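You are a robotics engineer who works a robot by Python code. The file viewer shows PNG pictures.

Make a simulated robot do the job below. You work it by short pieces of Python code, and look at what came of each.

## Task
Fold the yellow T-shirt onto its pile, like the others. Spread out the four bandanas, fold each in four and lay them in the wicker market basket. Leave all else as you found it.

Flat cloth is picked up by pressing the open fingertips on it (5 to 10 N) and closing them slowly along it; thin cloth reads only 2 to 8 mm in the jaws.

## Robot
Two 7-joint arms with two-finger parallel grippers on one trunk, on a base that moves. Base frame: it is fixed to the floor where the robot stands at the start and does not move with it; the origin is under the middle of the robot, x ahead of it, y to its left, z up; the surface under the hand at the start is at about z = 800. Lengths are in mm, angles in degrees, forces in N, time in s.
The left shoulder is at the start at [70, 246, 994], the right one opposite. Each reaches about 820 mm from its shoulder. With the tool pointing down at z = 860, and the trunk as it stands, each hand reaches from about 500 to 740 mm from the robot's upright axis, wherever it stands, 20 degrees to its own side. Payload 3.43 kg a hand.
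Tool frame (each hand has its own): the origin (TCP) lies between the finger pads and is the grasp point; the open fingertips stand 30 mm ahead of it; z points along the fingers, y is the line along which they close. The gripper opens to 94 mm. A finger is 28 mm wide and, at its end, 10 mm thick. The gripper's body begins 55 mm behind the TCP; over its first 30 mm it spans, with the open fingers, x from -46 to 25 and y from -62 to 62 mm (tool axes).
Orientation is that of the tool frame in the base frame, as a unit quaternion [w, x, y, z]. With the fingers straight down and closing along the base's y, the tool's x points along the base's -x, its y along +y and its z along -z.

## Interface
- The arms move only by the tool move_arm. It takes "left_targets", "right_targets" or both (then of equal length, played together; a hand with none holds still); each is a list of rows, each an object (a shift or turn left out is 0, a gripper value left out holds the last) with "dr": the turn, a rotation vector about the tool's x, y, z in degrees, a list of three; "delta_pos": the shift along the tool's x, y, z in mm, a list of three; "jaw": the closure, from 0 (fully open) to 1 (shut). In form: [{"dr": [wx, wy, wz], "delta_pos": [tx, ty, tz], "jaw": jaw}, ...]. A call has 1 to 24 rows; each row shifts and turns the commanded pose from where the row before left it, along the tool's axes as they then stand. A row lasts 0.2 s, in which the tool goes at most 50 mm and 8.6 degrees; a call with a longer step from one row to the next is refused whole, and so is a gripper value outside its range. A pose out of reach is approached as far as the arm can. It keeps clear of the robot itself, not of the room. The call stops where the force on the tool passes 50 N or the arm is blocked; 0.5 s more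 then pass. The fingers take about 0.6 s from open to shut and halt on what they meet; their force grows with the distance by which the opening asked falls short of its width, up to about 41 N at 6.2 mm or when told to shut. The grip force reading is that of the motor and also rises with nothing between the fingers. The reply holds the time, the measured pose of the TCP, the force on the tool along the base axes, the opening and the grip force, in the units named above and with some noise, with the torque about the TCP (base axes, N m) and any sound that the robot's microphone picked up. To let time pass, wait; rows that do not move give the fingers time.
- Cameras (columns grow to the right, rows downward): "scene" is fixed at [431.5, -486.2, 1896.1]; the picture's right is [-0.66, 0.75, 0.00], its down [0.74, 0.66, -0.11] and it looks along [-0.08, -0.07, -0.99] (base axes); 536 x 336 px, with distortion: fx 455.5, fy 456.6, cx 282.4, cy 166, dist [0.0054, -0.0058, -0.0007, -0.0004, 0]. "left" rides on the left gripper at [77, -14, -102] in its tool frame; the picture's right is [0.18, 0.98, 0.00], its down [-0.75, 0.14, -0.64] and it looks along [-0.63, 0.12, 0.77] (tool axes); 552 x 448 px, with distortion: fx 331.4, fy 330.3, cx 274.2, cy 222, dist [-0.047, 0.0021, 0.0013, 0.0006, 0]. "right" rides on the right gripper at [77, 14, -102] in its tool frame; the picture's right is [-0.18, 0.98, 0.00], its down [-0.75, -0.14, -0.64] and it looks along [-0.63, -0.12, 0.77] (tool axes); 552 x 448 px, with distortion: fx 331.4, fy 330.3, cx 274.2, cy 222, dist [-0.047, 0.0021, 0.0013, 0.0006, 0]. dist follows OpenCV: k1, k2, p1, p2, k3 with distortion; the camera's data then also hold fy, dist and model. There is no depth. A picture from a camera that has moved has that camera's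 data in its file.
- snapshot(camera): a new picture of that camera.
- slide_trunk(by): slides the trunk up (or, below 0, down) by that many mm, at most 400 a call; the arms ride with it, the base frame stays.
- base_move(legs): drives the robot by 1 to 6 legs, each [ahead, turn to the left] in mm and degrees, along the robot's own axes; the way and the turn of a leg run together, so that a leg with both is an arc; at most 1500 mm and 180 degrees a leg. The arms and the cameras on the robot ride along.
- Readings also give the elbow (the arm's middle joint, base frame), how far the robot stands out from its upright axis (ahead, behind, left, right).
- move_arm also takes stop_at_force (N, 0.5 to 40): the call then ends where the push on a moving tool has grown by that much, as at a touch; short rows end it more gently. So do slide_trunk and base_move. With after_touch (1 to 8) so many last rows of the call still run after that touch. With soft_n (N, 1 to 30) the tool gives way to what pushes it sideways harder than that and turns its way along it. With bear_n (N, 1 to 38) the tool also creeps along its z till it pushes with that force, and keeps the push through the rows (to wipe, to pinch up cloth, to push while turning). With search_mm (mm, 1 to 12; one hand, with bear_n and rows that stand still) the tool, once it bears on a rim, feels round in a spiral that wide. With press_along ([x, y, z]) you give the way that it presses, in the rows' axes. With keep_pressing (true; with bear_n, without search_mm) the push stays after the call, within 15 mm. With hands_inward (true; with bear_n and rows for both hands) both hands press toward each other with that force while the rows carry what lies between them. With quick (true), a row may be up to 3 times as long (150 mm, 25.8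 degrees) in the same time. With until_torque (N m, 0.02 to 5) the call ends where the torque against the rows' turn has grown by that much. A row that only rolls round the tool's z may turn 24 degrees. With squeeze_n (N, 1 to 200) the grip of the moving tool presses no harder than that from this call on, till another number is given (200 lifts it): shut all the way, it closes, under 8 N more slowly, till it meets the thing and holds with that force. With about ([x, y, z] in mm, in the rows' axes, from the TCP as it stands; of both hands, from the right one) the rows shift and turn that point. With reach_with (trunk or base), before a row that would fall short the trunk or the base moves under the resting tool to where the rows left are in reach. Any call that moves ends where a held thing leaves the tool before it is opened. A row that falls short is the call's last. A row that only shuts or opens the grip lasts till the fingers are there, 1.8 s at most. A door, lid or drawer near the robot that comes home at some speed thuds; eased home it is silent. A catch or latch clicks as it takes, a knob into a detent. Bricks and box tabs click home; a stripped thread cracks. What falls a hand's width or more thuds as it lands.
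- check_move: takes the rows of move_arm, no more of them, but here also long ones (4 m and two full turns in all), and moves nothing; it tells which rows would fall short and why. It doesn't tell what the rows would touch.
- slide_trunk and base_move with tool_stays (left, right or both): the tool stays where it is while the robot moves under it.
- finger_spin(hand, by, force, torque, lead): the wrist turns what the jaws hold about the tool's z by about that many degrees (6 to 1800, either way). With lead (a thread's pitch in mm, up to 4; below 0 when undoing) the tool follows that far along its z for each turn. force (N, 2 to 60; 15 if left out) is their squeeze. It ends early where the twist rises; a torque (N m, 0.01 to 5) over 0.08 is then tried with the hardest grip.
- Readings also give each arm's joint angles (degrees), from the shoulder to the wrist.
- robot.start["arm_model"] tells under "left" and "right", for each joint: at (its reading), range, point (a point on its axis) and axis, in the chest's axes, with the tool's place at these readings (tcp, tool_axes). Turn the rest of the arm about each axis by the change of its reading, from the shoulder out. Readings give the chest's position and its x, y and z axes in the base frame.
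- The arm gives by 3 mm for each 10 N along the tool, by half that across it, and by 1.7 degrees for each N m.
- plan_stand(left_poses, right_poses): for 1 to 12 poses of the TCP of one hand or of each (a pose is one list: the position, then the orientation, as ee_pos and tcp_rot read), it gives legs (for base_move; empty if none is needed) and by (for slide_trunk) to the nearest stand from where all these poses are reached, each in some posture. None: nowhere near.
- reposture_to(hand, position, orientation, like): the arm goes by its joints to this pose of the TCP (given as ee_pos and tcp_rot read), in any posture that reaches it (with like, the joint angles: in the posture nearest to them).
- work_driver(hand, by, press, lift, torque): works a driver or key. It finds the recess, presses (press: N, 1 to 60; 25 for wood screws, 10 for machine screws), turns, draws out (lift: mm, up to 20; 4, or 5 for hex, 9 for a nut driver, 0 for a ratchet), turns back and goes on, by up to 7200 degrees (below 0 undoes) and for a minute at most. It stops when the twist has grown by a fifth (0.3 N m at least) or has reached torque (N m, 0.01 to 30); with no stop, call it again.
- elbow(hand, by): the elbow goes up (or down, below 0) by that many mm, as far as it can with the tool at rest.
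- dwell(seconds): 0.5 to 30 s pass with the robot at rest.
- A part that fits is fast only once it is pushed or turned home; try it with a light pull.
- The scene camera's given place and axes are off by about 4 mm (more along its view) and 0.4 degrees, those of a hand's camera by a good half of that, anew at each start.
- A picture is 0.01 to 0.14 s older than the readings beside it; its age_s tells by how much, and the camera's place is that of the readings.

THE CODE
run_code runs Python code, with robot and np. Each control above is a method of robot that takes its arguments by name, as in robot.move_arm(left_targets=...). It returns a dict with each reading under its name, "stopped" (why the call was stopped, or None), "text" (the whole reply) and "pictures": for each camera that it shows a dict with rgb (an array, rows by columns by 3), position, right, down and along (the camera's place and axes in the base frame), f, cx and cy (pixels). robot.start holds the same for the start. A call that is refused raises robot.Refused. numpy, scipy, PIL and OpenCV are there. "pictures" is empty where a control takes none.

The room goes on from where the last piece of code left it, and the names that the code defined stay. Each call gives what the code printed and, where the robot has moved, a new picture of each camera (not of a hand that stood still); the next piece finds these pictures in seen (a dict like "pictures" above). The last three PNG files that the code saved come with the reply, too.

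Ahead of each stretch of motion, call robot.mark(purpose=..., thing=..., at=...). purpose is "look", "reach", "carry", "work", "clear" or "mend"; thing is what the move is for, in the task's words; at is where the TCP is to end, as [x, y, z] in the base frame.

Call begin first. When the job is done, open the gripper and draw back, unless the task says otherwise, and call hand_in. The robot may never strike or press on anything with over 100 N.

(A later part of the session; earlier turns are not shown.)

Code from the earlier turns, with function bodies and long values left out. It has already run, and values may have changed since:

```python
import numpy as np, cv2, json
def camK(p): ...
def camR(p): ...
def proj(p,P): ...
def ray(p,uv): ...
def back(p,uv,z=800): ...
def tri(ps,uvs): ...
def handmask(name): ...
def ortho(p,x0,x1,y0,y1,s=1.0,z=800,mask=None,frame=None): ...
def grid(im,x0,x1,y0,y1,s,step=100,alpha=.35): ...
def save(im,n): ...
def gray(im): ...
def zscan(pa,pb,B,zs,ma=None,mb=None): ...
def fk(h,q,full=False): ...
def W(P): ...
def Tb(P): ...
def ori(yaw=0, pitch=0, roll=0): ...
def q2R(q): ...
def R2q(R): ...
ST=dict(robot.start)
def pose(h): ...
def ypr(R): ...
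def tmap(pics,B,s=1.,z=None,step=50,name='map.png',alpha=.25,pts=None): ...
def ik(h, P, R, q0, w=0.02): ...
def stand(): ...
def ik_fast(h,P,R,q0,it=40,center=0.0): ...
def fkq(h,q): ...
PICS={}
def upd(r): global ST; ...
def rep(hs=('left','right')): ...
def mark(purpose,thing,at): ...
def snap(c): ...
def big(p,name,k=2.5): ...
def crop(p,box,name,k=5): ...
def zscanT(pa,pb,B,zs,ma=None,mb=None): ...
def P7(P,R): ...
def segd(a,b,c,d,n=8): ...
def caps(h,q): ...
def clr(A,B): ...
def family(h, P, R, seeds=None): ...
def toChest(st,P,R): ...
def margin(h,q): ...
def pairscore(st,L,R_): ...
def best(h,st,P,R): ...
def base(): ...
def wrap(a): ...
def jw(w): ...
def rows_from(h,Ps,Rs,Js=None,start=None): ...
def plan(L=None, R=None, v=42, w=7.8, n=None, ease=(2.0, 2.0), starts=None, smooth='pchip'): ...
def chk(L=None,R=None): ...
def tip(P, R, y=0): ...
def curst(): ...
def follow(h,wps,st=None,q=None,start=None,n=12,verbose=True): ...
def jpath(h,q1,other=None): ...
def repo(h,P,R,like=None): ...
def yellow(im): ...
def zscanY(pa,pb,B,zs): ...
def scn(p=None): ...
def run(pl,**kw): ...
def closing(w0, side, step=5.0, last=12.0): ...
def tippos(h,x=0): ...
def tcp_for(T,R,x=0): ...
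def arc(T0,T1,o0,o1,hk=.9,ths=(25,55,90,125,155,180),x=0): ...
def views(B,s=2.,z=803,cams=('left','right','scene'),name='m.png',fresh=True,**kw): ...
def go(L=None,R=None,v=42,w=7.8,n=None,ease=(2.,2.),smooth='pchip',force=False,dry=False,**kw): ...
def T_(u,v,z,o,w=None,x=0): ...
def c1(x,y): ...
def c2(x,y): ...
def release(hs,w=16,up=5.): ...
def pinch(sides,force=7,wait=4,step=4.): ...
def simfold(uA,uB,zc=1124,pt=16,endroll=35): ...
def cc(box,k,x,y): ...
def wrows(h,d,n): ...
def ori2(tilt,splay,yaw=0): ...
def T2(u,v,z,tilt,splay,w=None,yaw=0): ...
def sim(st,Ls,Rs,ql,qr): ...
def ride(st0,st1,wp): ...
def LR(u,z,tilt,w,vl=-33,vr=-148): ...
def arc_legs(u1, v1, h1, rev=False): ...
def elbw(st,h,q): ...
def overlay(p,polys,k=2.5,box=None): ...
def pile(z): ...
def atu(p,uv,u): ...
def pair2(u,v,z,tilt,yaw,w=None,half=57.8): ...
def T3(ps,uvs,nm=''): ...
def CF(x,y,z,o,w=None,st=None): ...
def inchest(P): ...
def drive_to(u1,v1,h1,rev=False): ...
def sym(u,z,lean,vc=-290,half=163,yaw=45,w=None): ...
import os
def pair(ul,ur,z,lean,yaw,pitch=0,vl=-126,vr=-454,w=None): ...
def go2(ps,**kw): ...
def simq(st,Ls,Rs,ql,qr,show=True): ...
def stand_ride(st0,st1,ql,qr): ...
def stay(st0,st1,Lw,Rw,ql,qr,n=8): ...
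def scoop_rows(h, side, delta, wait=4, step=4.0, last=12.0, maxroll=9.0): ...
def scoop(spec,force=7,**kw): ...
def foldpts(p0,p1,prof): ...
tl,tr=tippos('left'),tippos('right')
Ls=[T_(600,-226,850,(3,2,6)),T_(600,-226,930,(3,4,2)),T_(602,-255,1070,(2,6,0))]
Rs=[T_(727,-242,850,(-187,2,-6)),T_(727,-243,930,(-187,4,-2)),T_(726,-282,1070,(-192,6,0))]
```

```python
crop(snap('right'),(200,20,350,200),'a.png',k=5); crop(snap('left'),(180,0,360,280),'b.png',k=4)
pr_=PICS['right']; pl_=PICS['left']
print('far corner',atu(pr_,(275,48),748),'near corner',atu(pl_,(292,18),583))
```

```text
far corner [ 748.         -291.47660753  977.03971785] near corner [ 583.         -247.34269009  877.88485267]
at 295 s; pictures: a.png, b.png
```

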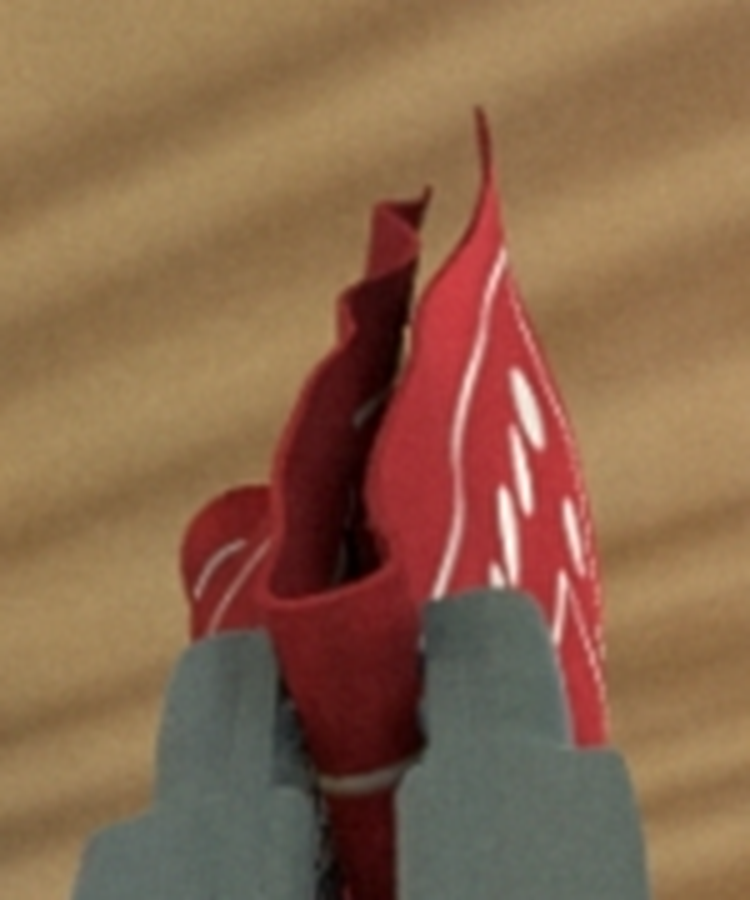

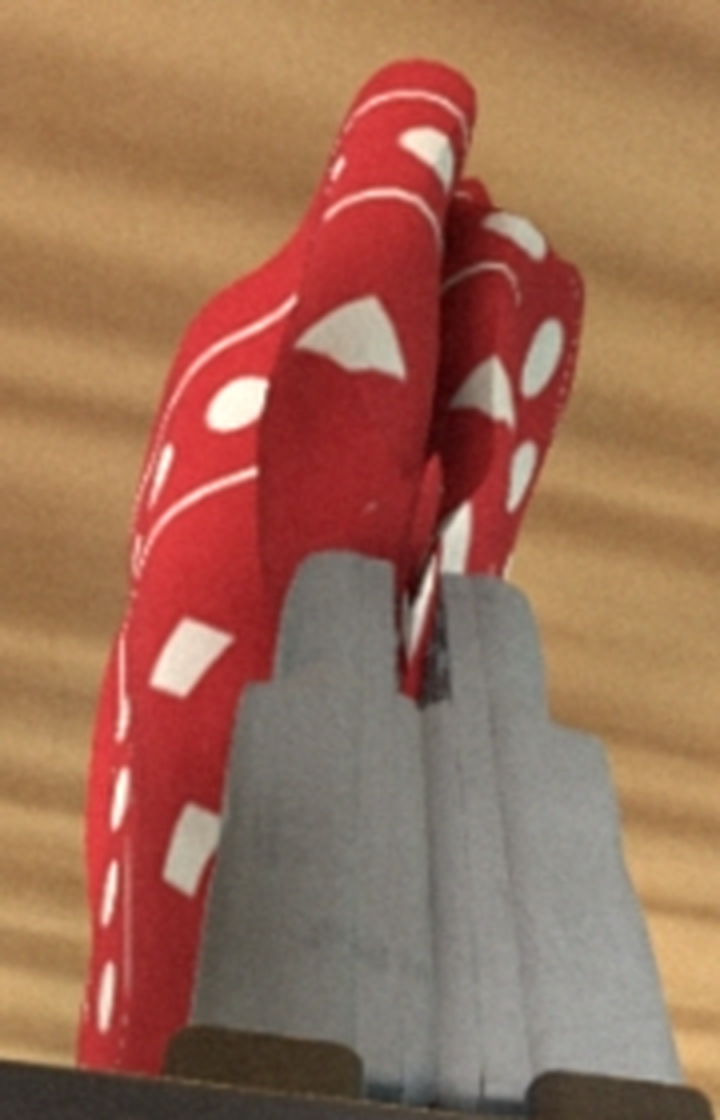

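```python
r=upd(robot.base_move(legs=[[0,-62]])); rep()
tmap([('scene',scn())],(380,820,-920,-500),2,z=893,name='a.png',alpha=.3)
views((400,780,-900,-540),s=1.8,z=806,name='v3.png',alpha=.3)
```

```text
left [ 488.6 -629.7 1096.9] [-60.9   5.1   0.3] F [-0.1 -2.2 -0.2] w 3.7 g 41.4 q [ 119    6   74  105   87   82 -136] elb [ 648. -341. 1382.]
right [ 525.9 -757.2 1096.6] [105.    6.2   0.5] F [-0.7  2.1 -1. ] w 3.0 g 17.7 q [125  42  55 106  92  89  65] elb [ 215. -850. 1366.]
chest [ 238.7 -350.6 1247.6] head -35.5 t 298.3
at 299 s; pictures: scene, right, left, a.png, v3.png
```

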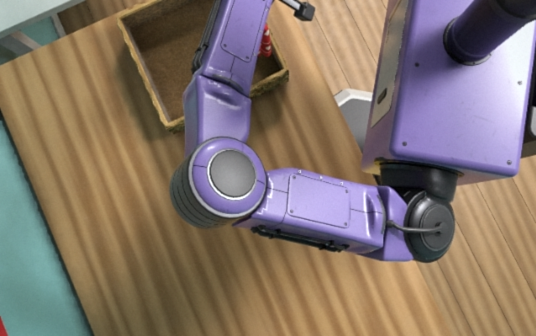

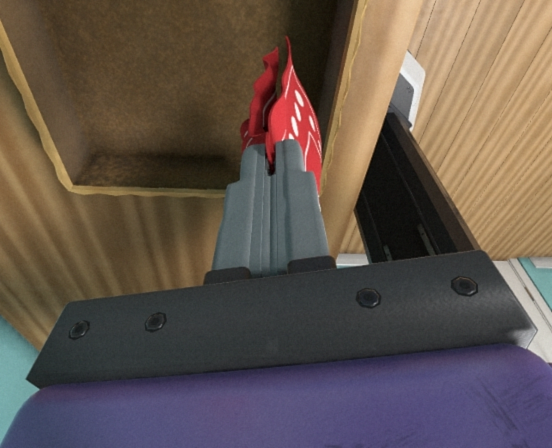

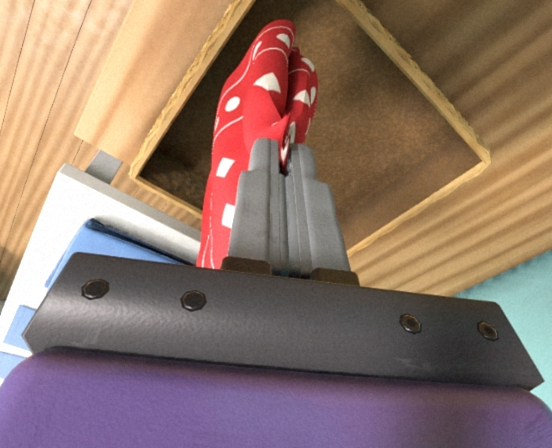

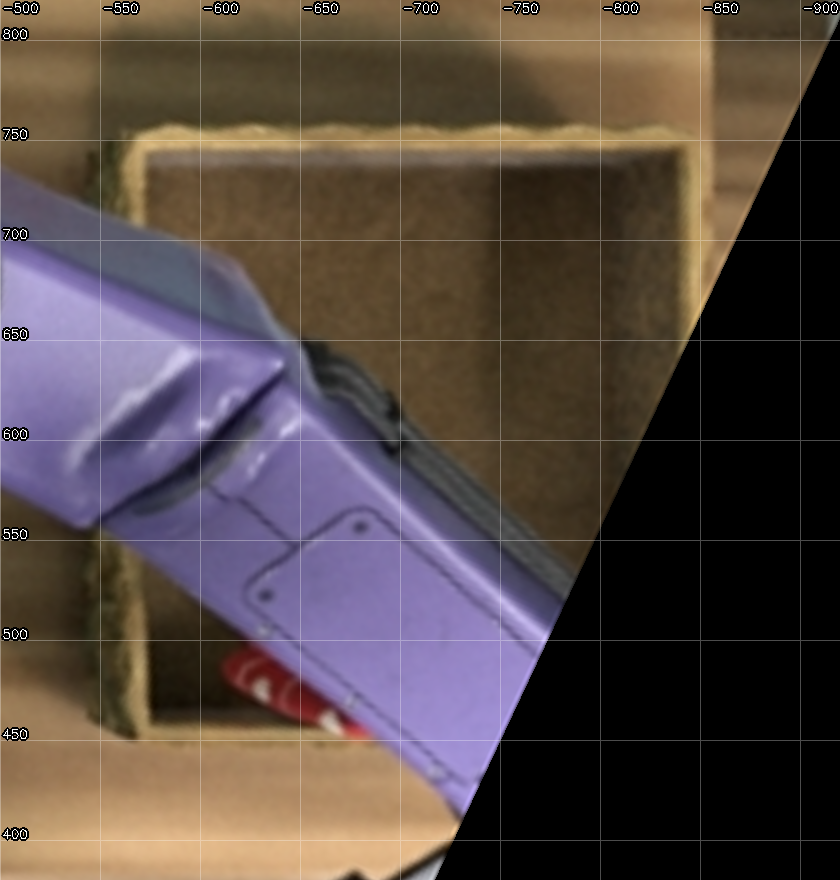

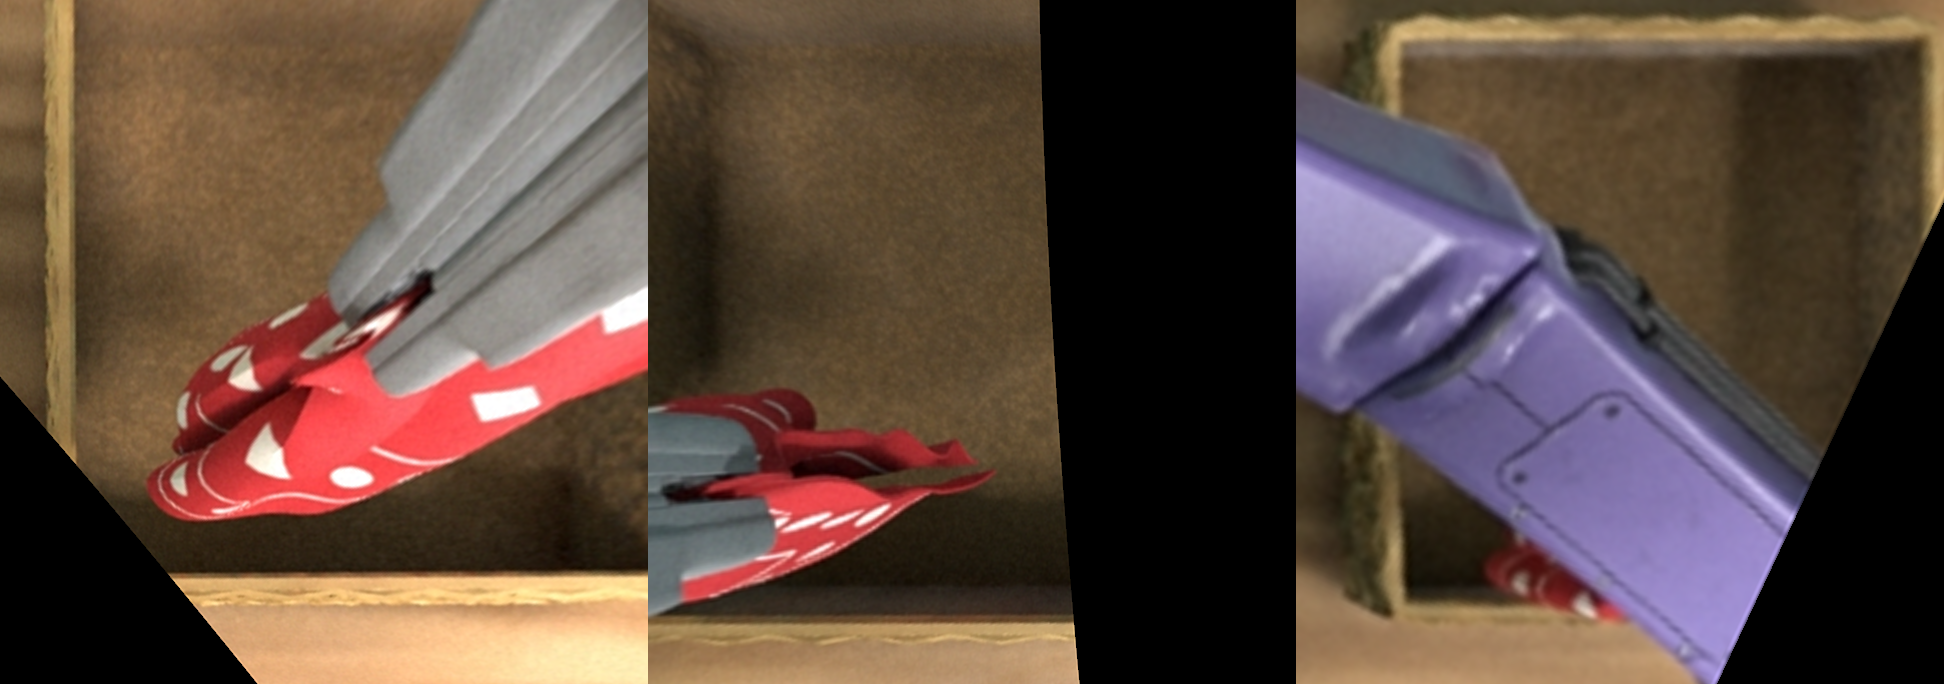

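```python
def lay_basket(dz=0,uend=665,vl=-641,vr=-770,yl=-70):
    pts=[(494,1012,4),(503,968,2),(545,924,-2),(605,872,-6),(uend-8,830,-8),(uend,818,-8)]
    return [T_(u,vl,z+dz,(yl,6,r)) for u,z,r in pts],[T_(u,vr,z+dz,(-270,6,-r)) for u,z,r in pts]
Ls,Rs=lay_basket()
simq(curst(),Ls,Rs,np.array(ST['left_joint angles']),np.array(ST['right_joint angles']))
print(go(Ls,Rs,v=26,dry=True))
```

```text
[ 491. -639. 1042.] [ 115    0   68  103   82   77 -140] 0 | [ 492. -773. 1042.] [122  53  51 116  85  77  86] 0 clr 44
[ 501. -638.  998.] [ 110    1   64  102   79   72 -138] 0 | [ 502. -773.  998.] [116  48  50 111  85  73  87] 0 clr 45
[ 545. -638.  954.] [ 104    6   60   99   79   65 -144] 0 | [ 546. -773.  954.] [106  36  52  97  88  72  84] 0 clr 48
[ 607. -637.  902.] [  95   12   58   90   81   59 -156] 0 | [ 608. -773.  902.] [95 20 54 72 93 76 75] 0 clr 50
[ 660. -637.  860.] [  88   13   58   78   86   57 -169] 0 | [ 661. -773.  860.] [83  4 55 41 96 83 61] 0 clr 52
[ 668. -637.  848.] [  87   12   56   75   88   55 -171] 0 | [ 669. -773.  848.] [79 -1 54 31 97 85 56] 0 clr 52
16 rows: every row is in reach
True
at 302 s; pictures: scene
```

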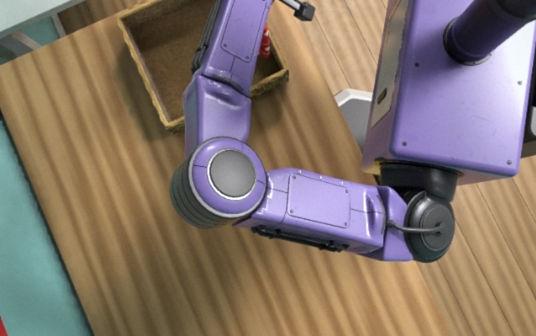

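```python
def lay_basket(dz=0,uend=665,vl=-641,vr=-770,yl=-66):
    pts=[(494,1012,4),(503,968,2),(545,924,-1),(605,872,-3),(uend-10,833,-4),(uend,822,-4)]
    return [T_(u,vl,z+dz,(yl,6,r)) for u,z,r in pts],[T_(u,vr,z+dz,(-270,6,-r)) for u,z,r in pts]
Ls,Rs=lay_basket()
go(Ls,Rs,v=26,ease=(2,3)); rep()
views((440,770,-860,-550),s=1.8,z=812,name='v4.png',alpha=.3)
```

```text
left [ 665.  -638.4  852.5] [-66.3   6.1  -4. ] F [-0.6 -3.1  0.1] w 3.7 g 40.8 q [  89   11   56   77   82   57 -161] elb [ 690. -335. 1225.]
right [ 666.3 -772.7  851.6] [90.   6.   3.9] F [0.5 3.2 0.3] w 3.0 g 17.6 q [82  6 57 44 96 77 65] elb [ 382. -762. 1193.]
chest [ 238.2 -350.5 1247.7] head -35.5 t 305.6
at 306 s; pictures: scene, right, left, v4.png
```

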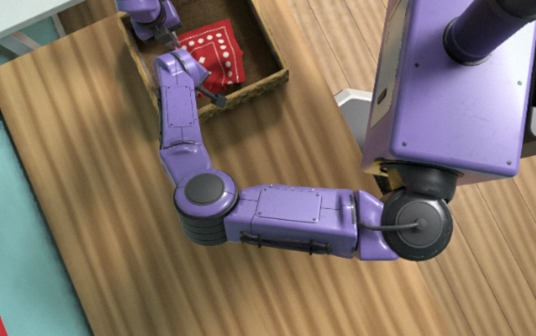

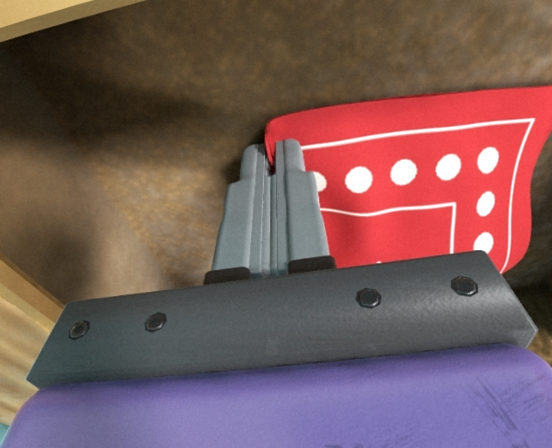

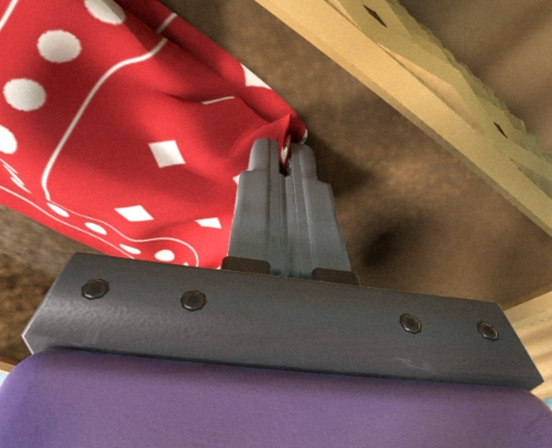

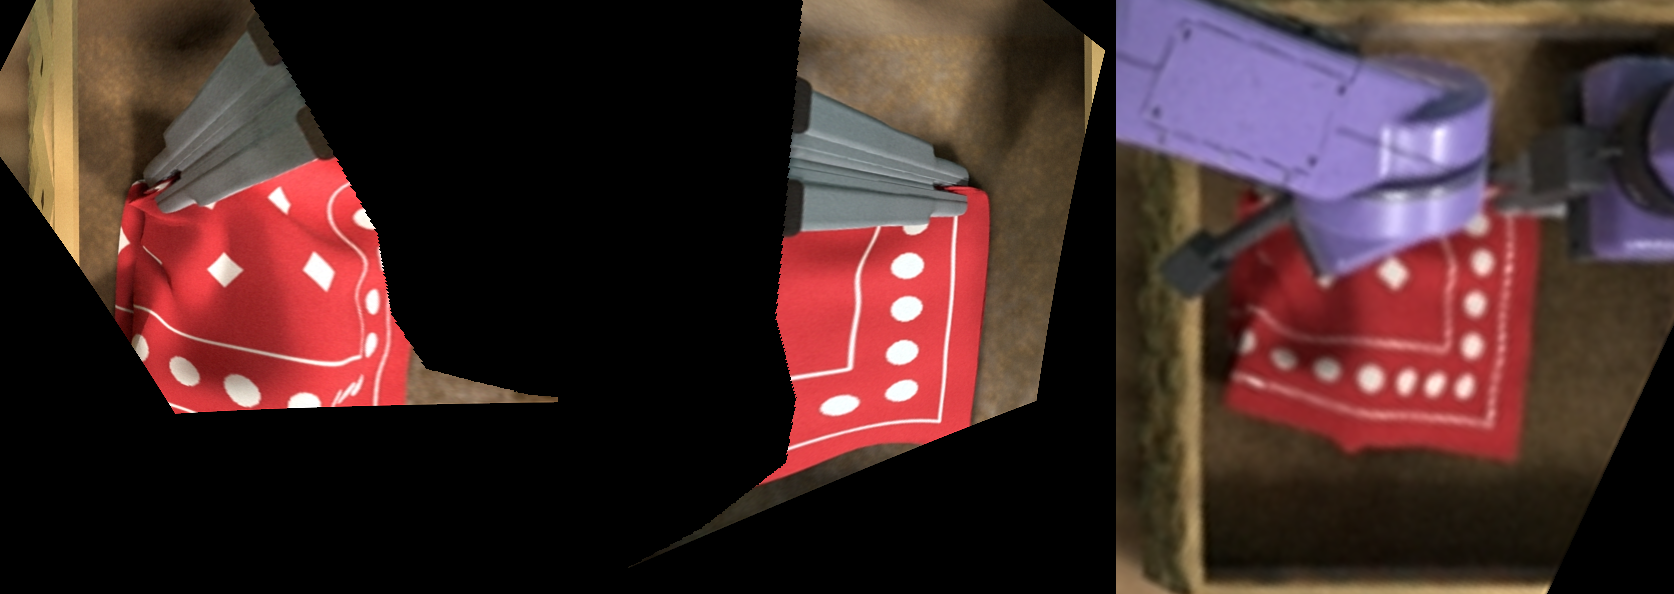

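```python
import glob
fs=sorted(glob.glob('pics/*'),key=os.path.getmtime); print(len(fs),fs[-24:])
crop(snap('scene'),(150,0,290,110),'a.png',k=8)
```

```text
856 ['pics/119_left.json', 'pics/340_scene.json', 'pics/296_right.png', 'pics/277_left.json', 'pics/060_left.png', 'pics/134_right.png', 'pics/437_left.json', 'pics/305_right.png', 'pics/296_left.json', 'pics/363_right.json', 'pics/252_left.png', 'pics/000_right.json', 'pics/194_right.png', 'pics/225_left.json', 'pics/455_right.json', 'pics/313_right.png', 'pics/161_left.json', 'pics/257_scene.json', 'pics/267_left.json', 'pics/363_scene.json', 'pics/084_left.png', 'pics/445_scene.png', 'pics/344_right.json', 'pics/238_right.png']
at 306 s; pictures: a.png
```

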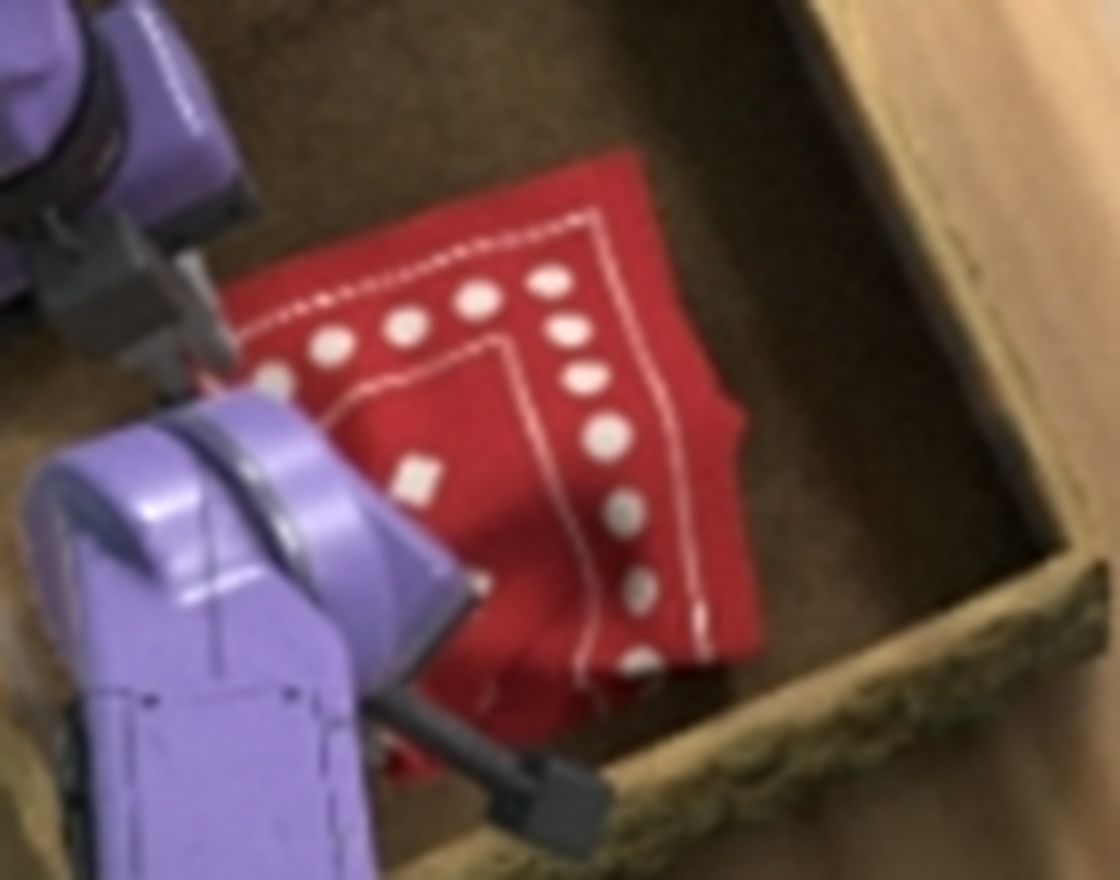

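```python
mark('mend','red bandana: back to the table to straighten it',[590,-300,840])
Ls=[T_(625,-641,880,(-66,6,-2)),T_(550,-640,980,(-64,6,0)),T_(505,-630,1070,(-60,6,0))]
Rs=[T_(625,-768,880,(-270,6,2)),T_(555,-767,980,(-266,6,0)),T_(532,-755,1070,(-258,6,0))]
go(Ls,Rs,v=36,ease=(2,2))
r=upd(robot.base_move(legs=[[0,58]])); rep()
crop(snap('right'),(200,10,350,200),'a.png',k=5); crop(snap('left'),(180,0,360,280),'b.png',k=4)
```

```text
left [ 612.1 -263.5 1099.3] [-0.7  6.1 -0. ] F [ 1.5 -0.7 -0.2] w 3.7 g 41.2 q [ 120    8   72  106   87   81 -136] elb [ 434.   17. 1384.]
right [ 739.8 -305.2 1100.2] [161.4   5.9   0. ] F [-2.4  0.7 -0.4] w 3.0 g 17.6 q [124  41  57 105  92  89  68] elb [ 657. -623. 1363.]
chest [ 238.3 -350.3 1247.6] head 23.7 t 311.9
at 312 s; pictures: scene, right, left, a.png, b.png
```

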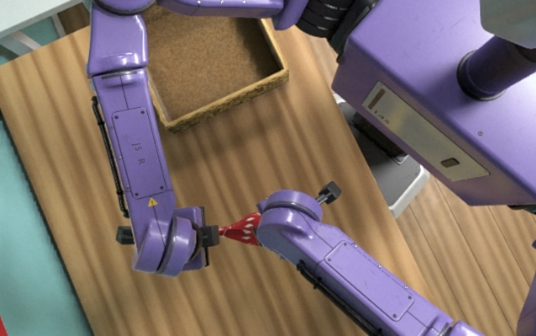

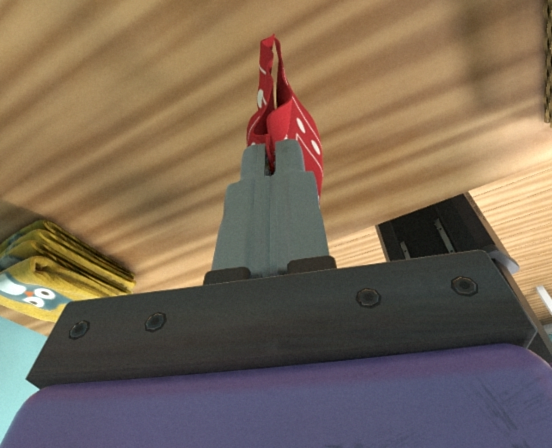

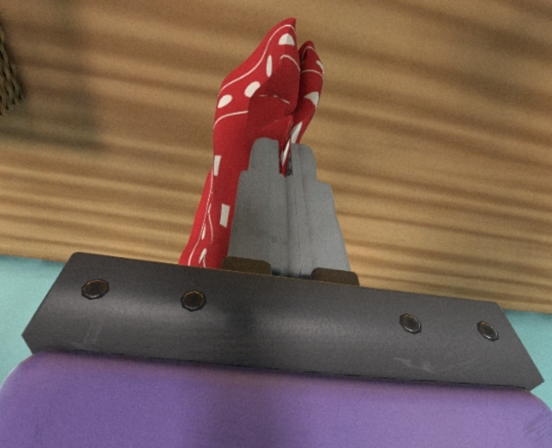

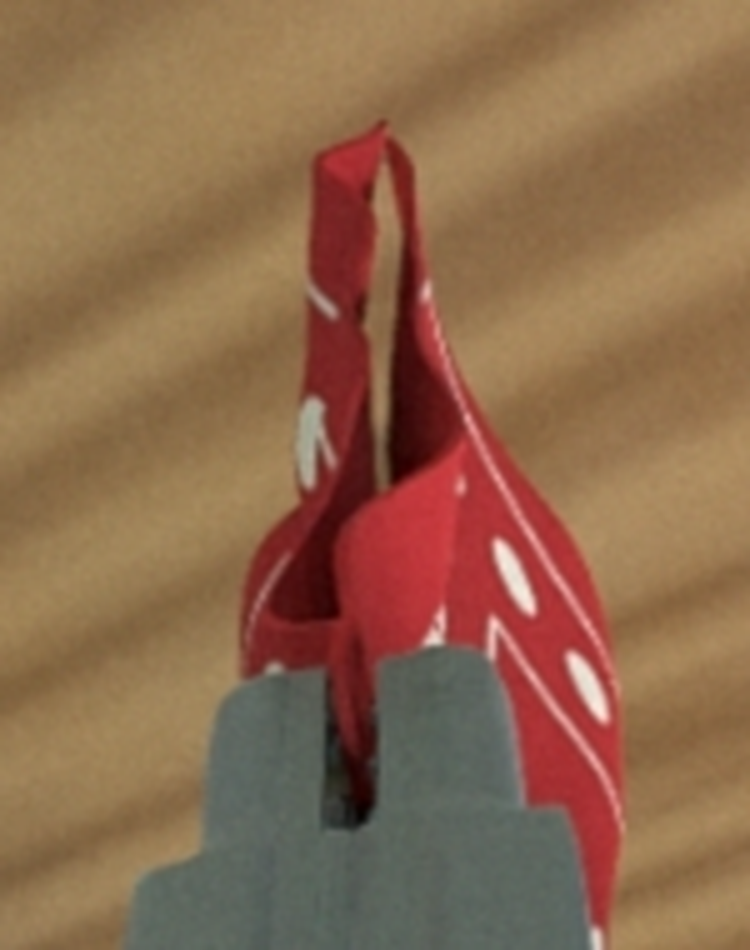

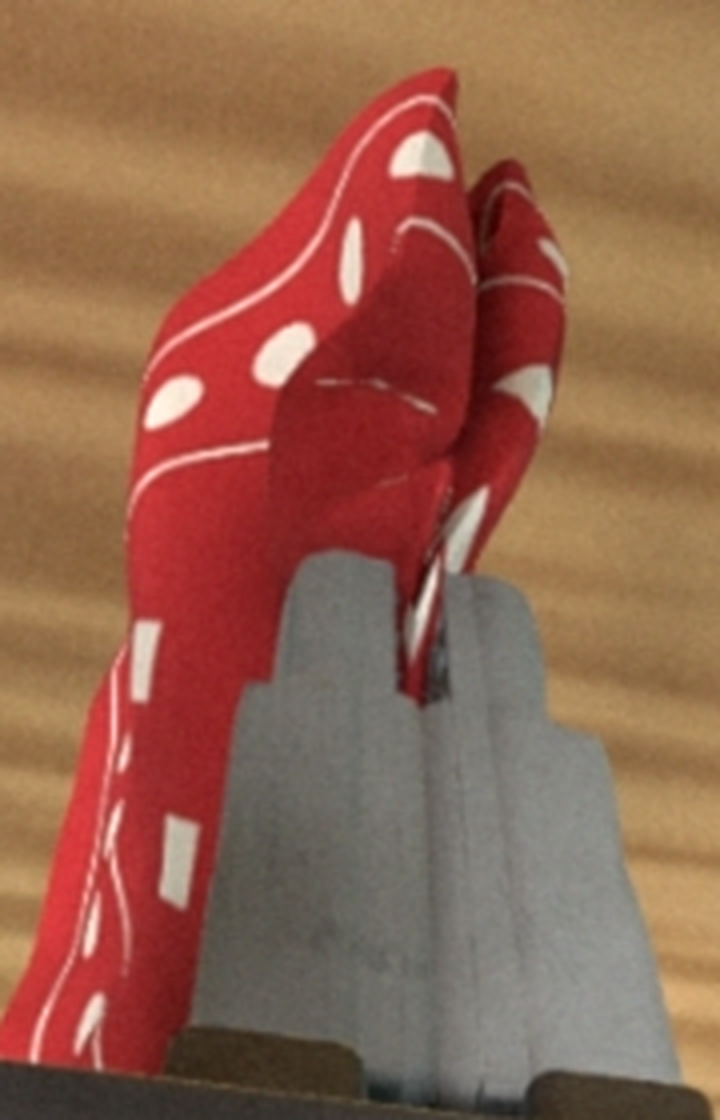

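```python
pts=[(-170,1030,0),(-125,975,2),(-150,930,-4),(-215,870,-10),(-275,822,-12),(-285,815,-12)]
Ls=[T_(590,v,z,(4,6,-r)) for v,z,r in pts]; Rs=[T_(719,v,z,(-182,6,r)) for v,z,r in pts]
simq(curst(),Ls,Rs,np.array(ST['left_joint angles']),np.array(ST['right_joint angles']))
go(Ls,Rs,v=34,ease=(2,2))
release(['left','right'],w=20,up=3)
go([T_(585,-300,835,(4,4,8),28),T_(560,-250,880,(40,0,0),28)],[T_(720,-300,835,(-184,4,-8),28),T_(730,-230,875,(-200,0,0),28)],v=30,ease=(1,2)); rep()
views((520,800,-360,-60),s=2.2,z=806,name='v5.png',alpha=.3)
```

```text
[ 587. -170. 1060.] [ 119   24   64  119   82   76 -134] 0 | [ 722. -170. 1060.] [111  16  62  83  95  87  57] 0 clr 48
[ 587. -124. 1005.] [ 115   30   57  119   76   68 -136] 0 | [ 722. -124. 1005.] [103   4  61  68  95  86  55] 0 clr 48
[ 587. -152.  960.] [ 110   19   55  116   70   69 -125] 0 | [ 722. -152.  960.] [99 13 61 79 92 73 62] 0 clr 47
[ 587. -220.  899.] [ 101    0   54  104   65   72 -115] 0 | [ 722. -220.  899.] [95 27 57 92 86 58 69] 0 clr 46
[ 587. -281.  851.] [  93  -14   52   91   64   74 -112] 0 | [ 722. -281.  851.] [91 36 53 97 82 50 69] 0 clr 45
[ 587. -291.  844.] [  91  -16   52   89   64   75 -112] 0 | [ 722. -291.  844.] [91 37 52 97 82 49 68] 0 clr 45
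left [ 559.3 -249.7  909.4] [39.9  0.   0.1] F [-0.6  0.1 -0.1] w 27.8 g 0.0 q [ 95   7  61 108  66  73 -83] elb [ 466.   30. 1259.]
right [ 730.4 -229.4  905.1] [159.7   0.3  -0. ] F [-0.4  0.4 -0.5] w 27.8 g 0.1 q [98 22 55 90 80 68 89] elb [ 689. -515. 1268.]
chest [ 238.4 -350.6 1247.6] head 23.6 t 321.0
at 321 s; pictures: scene, right, left, v5.png
```

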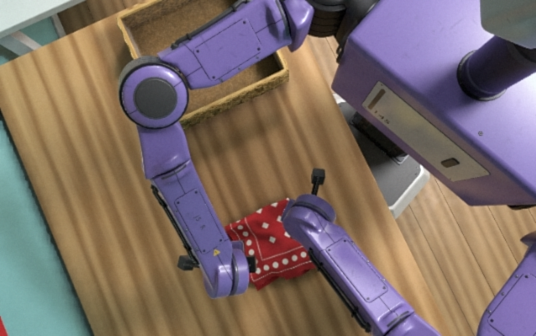

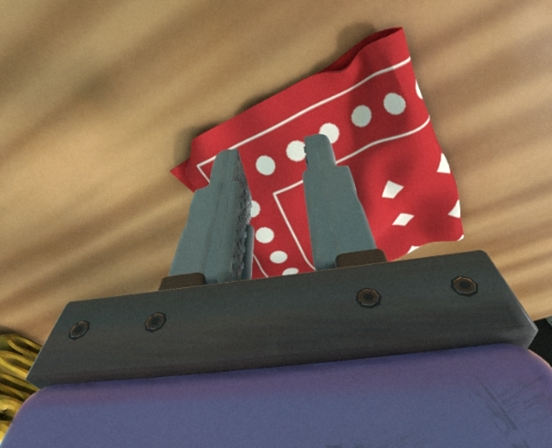

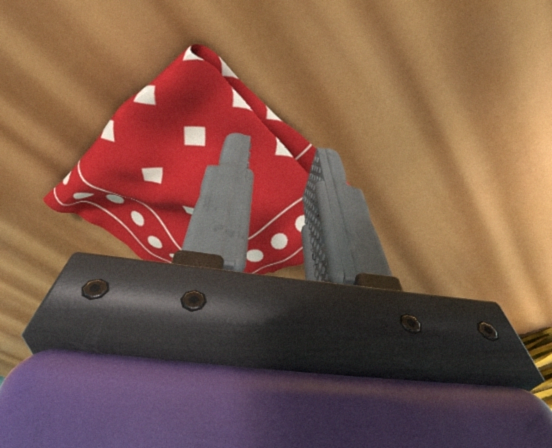

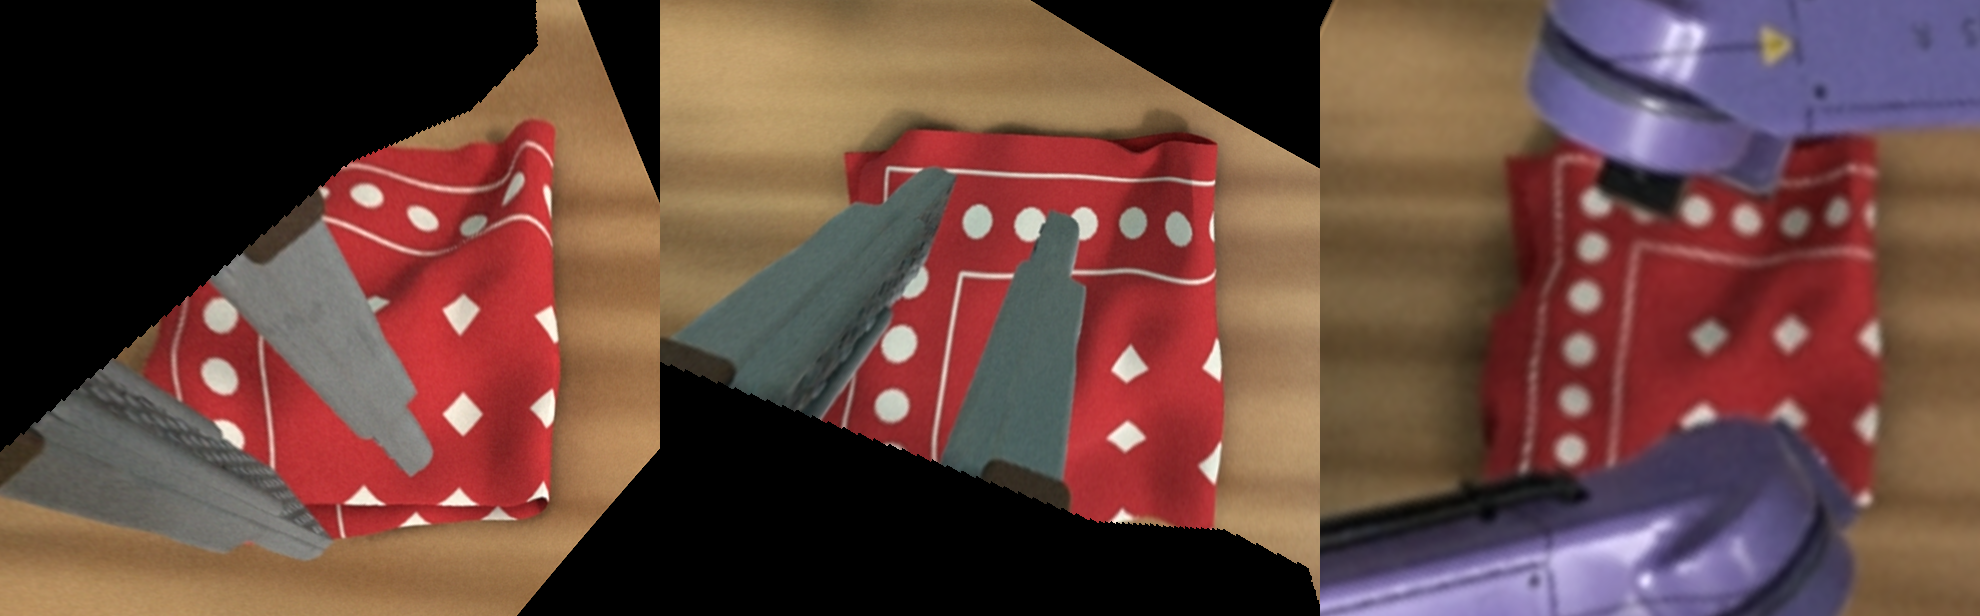

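```python
mark('mend','red bandana: open it by two corners',[724,-172,835])
Ls=[T_(560,-130,905,(75,0,0),28),T_(600,0,905,(110,0,0),28)]
Rs=[T_(728,-200,862,(-212,0,0),28),T_(726,-170,836,(-225,0,0),28)]
simq(curst(),Ls,Rs,np.array(ST['left_joint angles']),np.array(ST['right_joint angles']))
go(Ls,Rs,ease=(1,2)); rep()
views((660,780,-230,-110),s=5,z=806,name='v6.png',alpha=.4,cams=('left','right'),step=20)
```

```text
[ 560. -130.  935.] [ 99  30  60 117  65  75 -64] 0 | [ 728. -200.  892.] [ 94  16  57  84  80  69 100] 0 clr 62
[600.   0. 935.] [ 99  43  59 106  68  76 -54] 0 | [ 726. -170.  866.] [ 89  10  58  74  80  69 112] 0 clr 57
left [5.996e+02 8.000e-01 9.343e+02] [110.1  -0.2  -0. ] F [-0.5 -0.4  0.1] w 27.8 g 0.1 q [ 99  43  60 106  68  76 -54] elb [ 340.  159. 1268.]
right [ 726.3 -170.3  866.3] [135.1   0.    0.2] F [-0.6 -0.3 -0.2] w 27.8 g 0.1 q [ 89  10  57  74  81  68 112] elb [ 676. -453. 1230.]
chest [ 238.3 -350.5 1248.9] head 23.6 t 323.7
at 324 s; pictures: scene, right, left, v6.png
```

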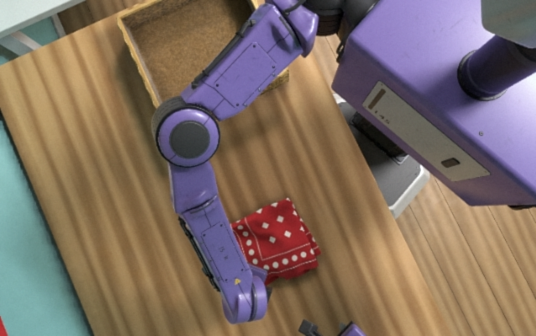

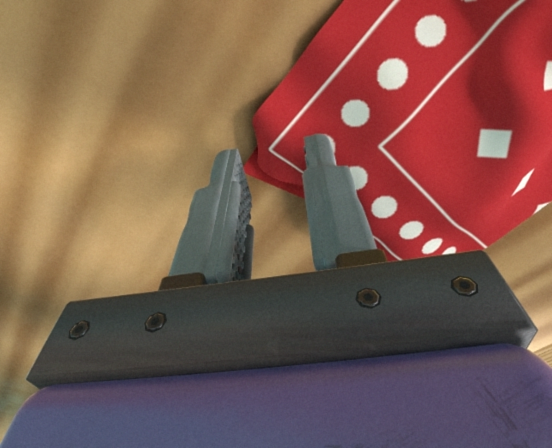

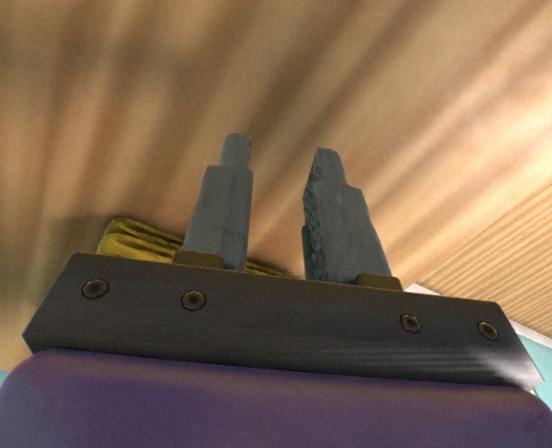

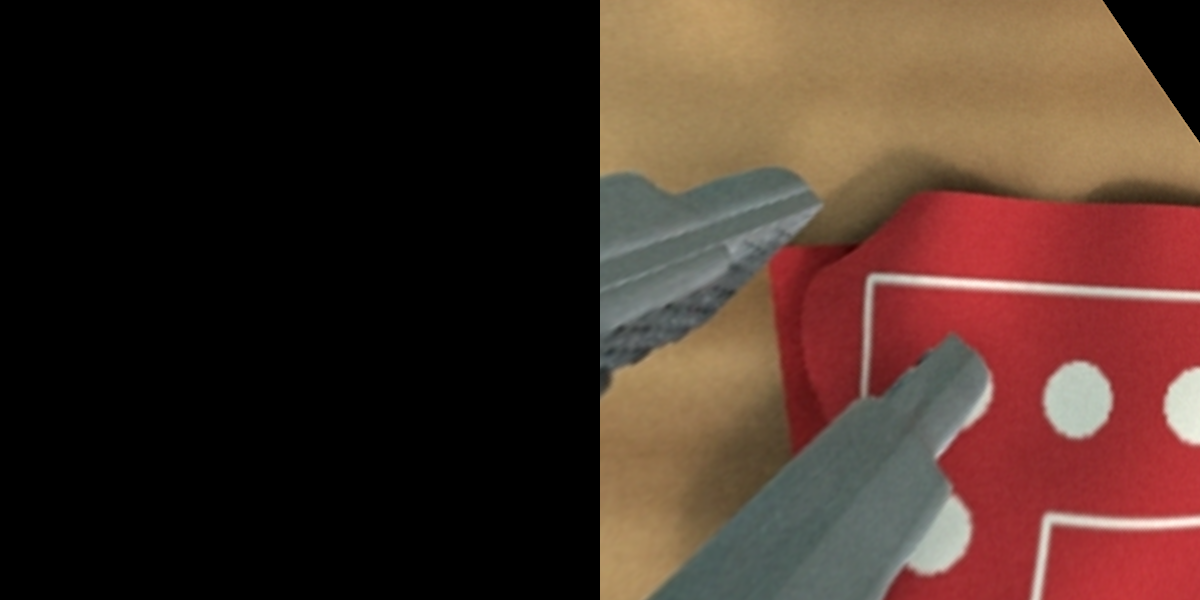

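```python
go(None,[T_(726,-167,809,(-225,0,0),24)],v=14,ease=(0,1))
r=scoop({'right':(1,0.)}); rep(('right',)); print(tippos('right'))
go(None,[T_(720,-185,835,(-222,0,0)),T_(720,-225,880,(-205,0,0))],v=26,ease=(2,1)); rep(('right',))
```

```text
['left_mean force: [-0.21, 0.15, 0.11]', 'right_mean force: [1.27, 1.12, 7.03]']
right [ 719.4 -172.4  832.9] [135.1  -0.2  -0.4] F [0.3 0.5 9. ] w 3.0 g 10.7 q [ 85   8  56  72  79  65 114] elb [ 672. -448. 1209.]
chest [ 237.6 -350.7 1248.9] head 23.7 t 327.0
[ 719.60761007 -172.28599891  802.90078021]
right [ 719.8 -226.8  906.4] [1.548e+02 2.000e-01 1.000e-01] F [-0.7  0.4 -0.5] w 2.6 g 9.7 q [98 21 55 92 80 68 96] elb [ 689. -512. 1272.]
chest [ 238.5 -350.6 1248.9] head 23.6 t 328.8
at 329 s; pictures: scene, right
```

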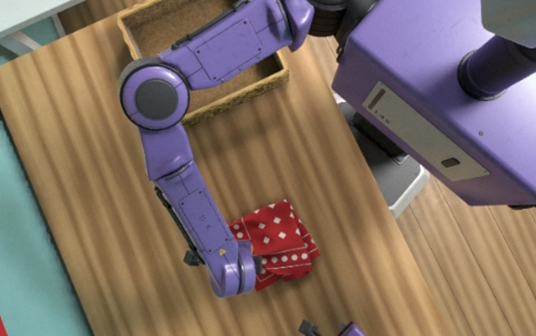

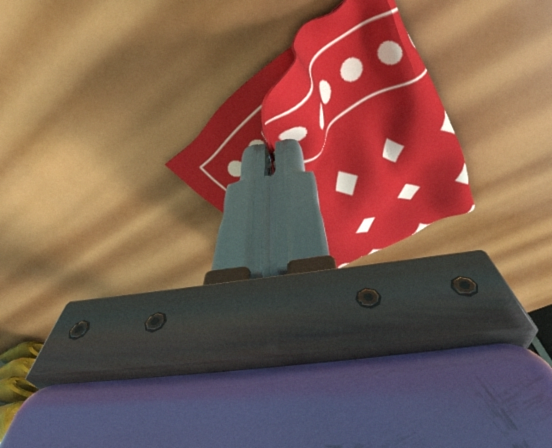

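```python
Ls=[T_(660,-50,885,(122,0,0),26),T_(724,-150,828,(135,0,0),26)]
Rs=[T_(722,-320,905,(-178,0,0)),T_(725,-415,885,(-150,-10,0))]
simq(curst(),Ls,Rs,np.array(ST['left_joint angles']),np.array(ST['right_joint angles']))
go(Ls,Rs,v=34,ease=(1,2)); rep()
views((660,780,-230,-110),s=5,z=802,name='v7.png',alpha=.4,cams=('left',),step=20)
```

```text
[660. -50. 915.] [ 92  28  64  91  70  77 -41] 0 | [ 722. -320.  935.] [109  38  47 109  77  66  68] 0 clr 118
[ 724. -150.  858.] [ 81   4  67  64  70  76 -29] 0 | [ 720. -418.  915.] [119  56  30 125  57  55  49] 0 clr 165
left [ 724.6 -150.6  857.8] [1.351e+02 1.000e-01 3.000e-01] F [0.1 0.9 0.4] w 27.8 g 0.1 q [ 81   4  66  64  71  76 -29] elb [ 467.   10. 1191.]
right [ 720.5 -417.   915. ] [-150.1   -9.6    0.2] F [-1.4  0.6  0. ] w 2.6 g 9.9 q [118  56  31 124  57  56  49] elb [ 647. -693. 1309.]
chest [ 238.6 -350.8 1248.9] head 23.7 t 331.5
at 331 s; pictures: scene, right, left, v7.png
```

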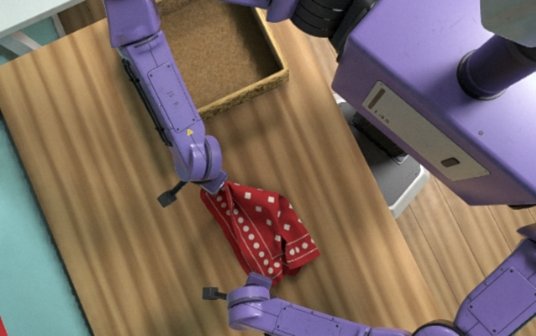

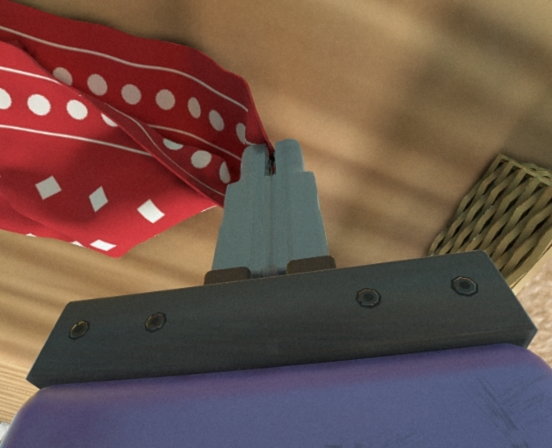

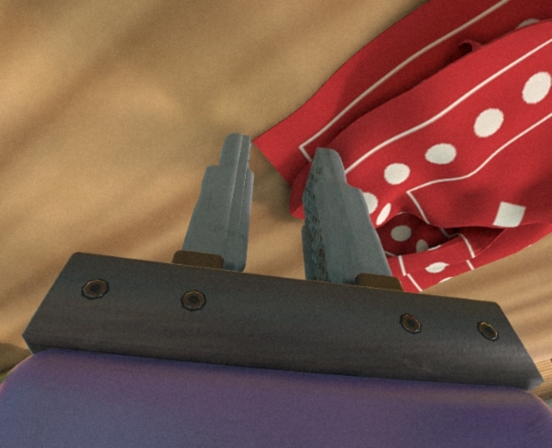

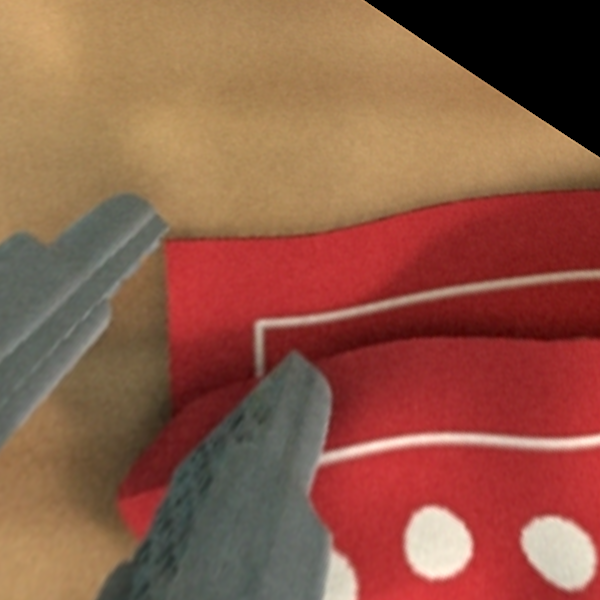

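```python
go([T_(725.6,-149.6,805,(135,0,3.2),26)],None,v=14,ease=(0,1))
r=scoop({'left':(1,1.7)},maxroll=6); rep(); print(tippos('left'),tippos('right'))
crop(snap('left'),(170,80,390,240),'b.png',k=4)
st=curst(); ql=np.array(ST['left_joint angles']); qr=np.array(ST['right_joint angles'])
Ls=[T_(715,-150,880,(125,-8,0)),T_(690,-120,1050,(113,-20,0)),T_(660,-10,1215,(108,-25,-5))]
Rs=[T_(735,-425,900,(-135,-14,0)),T_(740,-425,1050,(-90,-22,0)),T_(790,-300,1215,(-62,-25,5))]
a,b,_,_=simq(st,Ls,Rs,ql,qr)
print([np.round(toChest(st,x[0],x[1])[0]) for x in (Ls[-1],Rs[-1])])
```

```text
['left_mean force: [1.62, 1.04, 5.07]', 'right_mean force: [-0.93, 0.37, -1.05]']
left [ 720.5 -155.1  831.7] [1.349e+02 1.000e-01 5.800e+00] F [1.1 1.9 5.1] w 1.5 g 37.1 q [ 76   2  68  56  75  77 -36] elb [ 467.   -3. 1169.]
right [ 720.6 -417.5  914.8] [-149.7  -10.1   -0. ] F [-0.9 -0.1 -1.1] w 2.6 g 10.6 q [118  56  31 124  57  55  49] elb [ 646. -695. 1308.]
chest [ 238.1 -350.7 1248.9] head 23.7 t 334.8
[ 718.3267802  -157.13234431  801.85131228] [ 725.09881328 -414.78286273  885.26690038]
[ 713. -147.  910.] [ 86  15  70  80  72  72 -34] 0 | [ 730. -430.  929.] [125  62  25 126  58  51  30] 0 clr 170
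[ 686. -111. 1078.] [ 99  34  81  97  84  80 -54] 0 | [ 740. -436. 1078.] [160  78  17 125  88  73 -52] 0 clr 219
[6.540e+02 1.000e+00 1.242e+03] [114  49  85  93  92  99 -79] 0 | [ 794. -312. 1242.] [142  45  47  93 120  85 -88] 0 clr 243
[array([522., 156.,  -7.]), array([ 524., -188.,   -7.])]
at 335 s; pictures: scene, left, b.png
```

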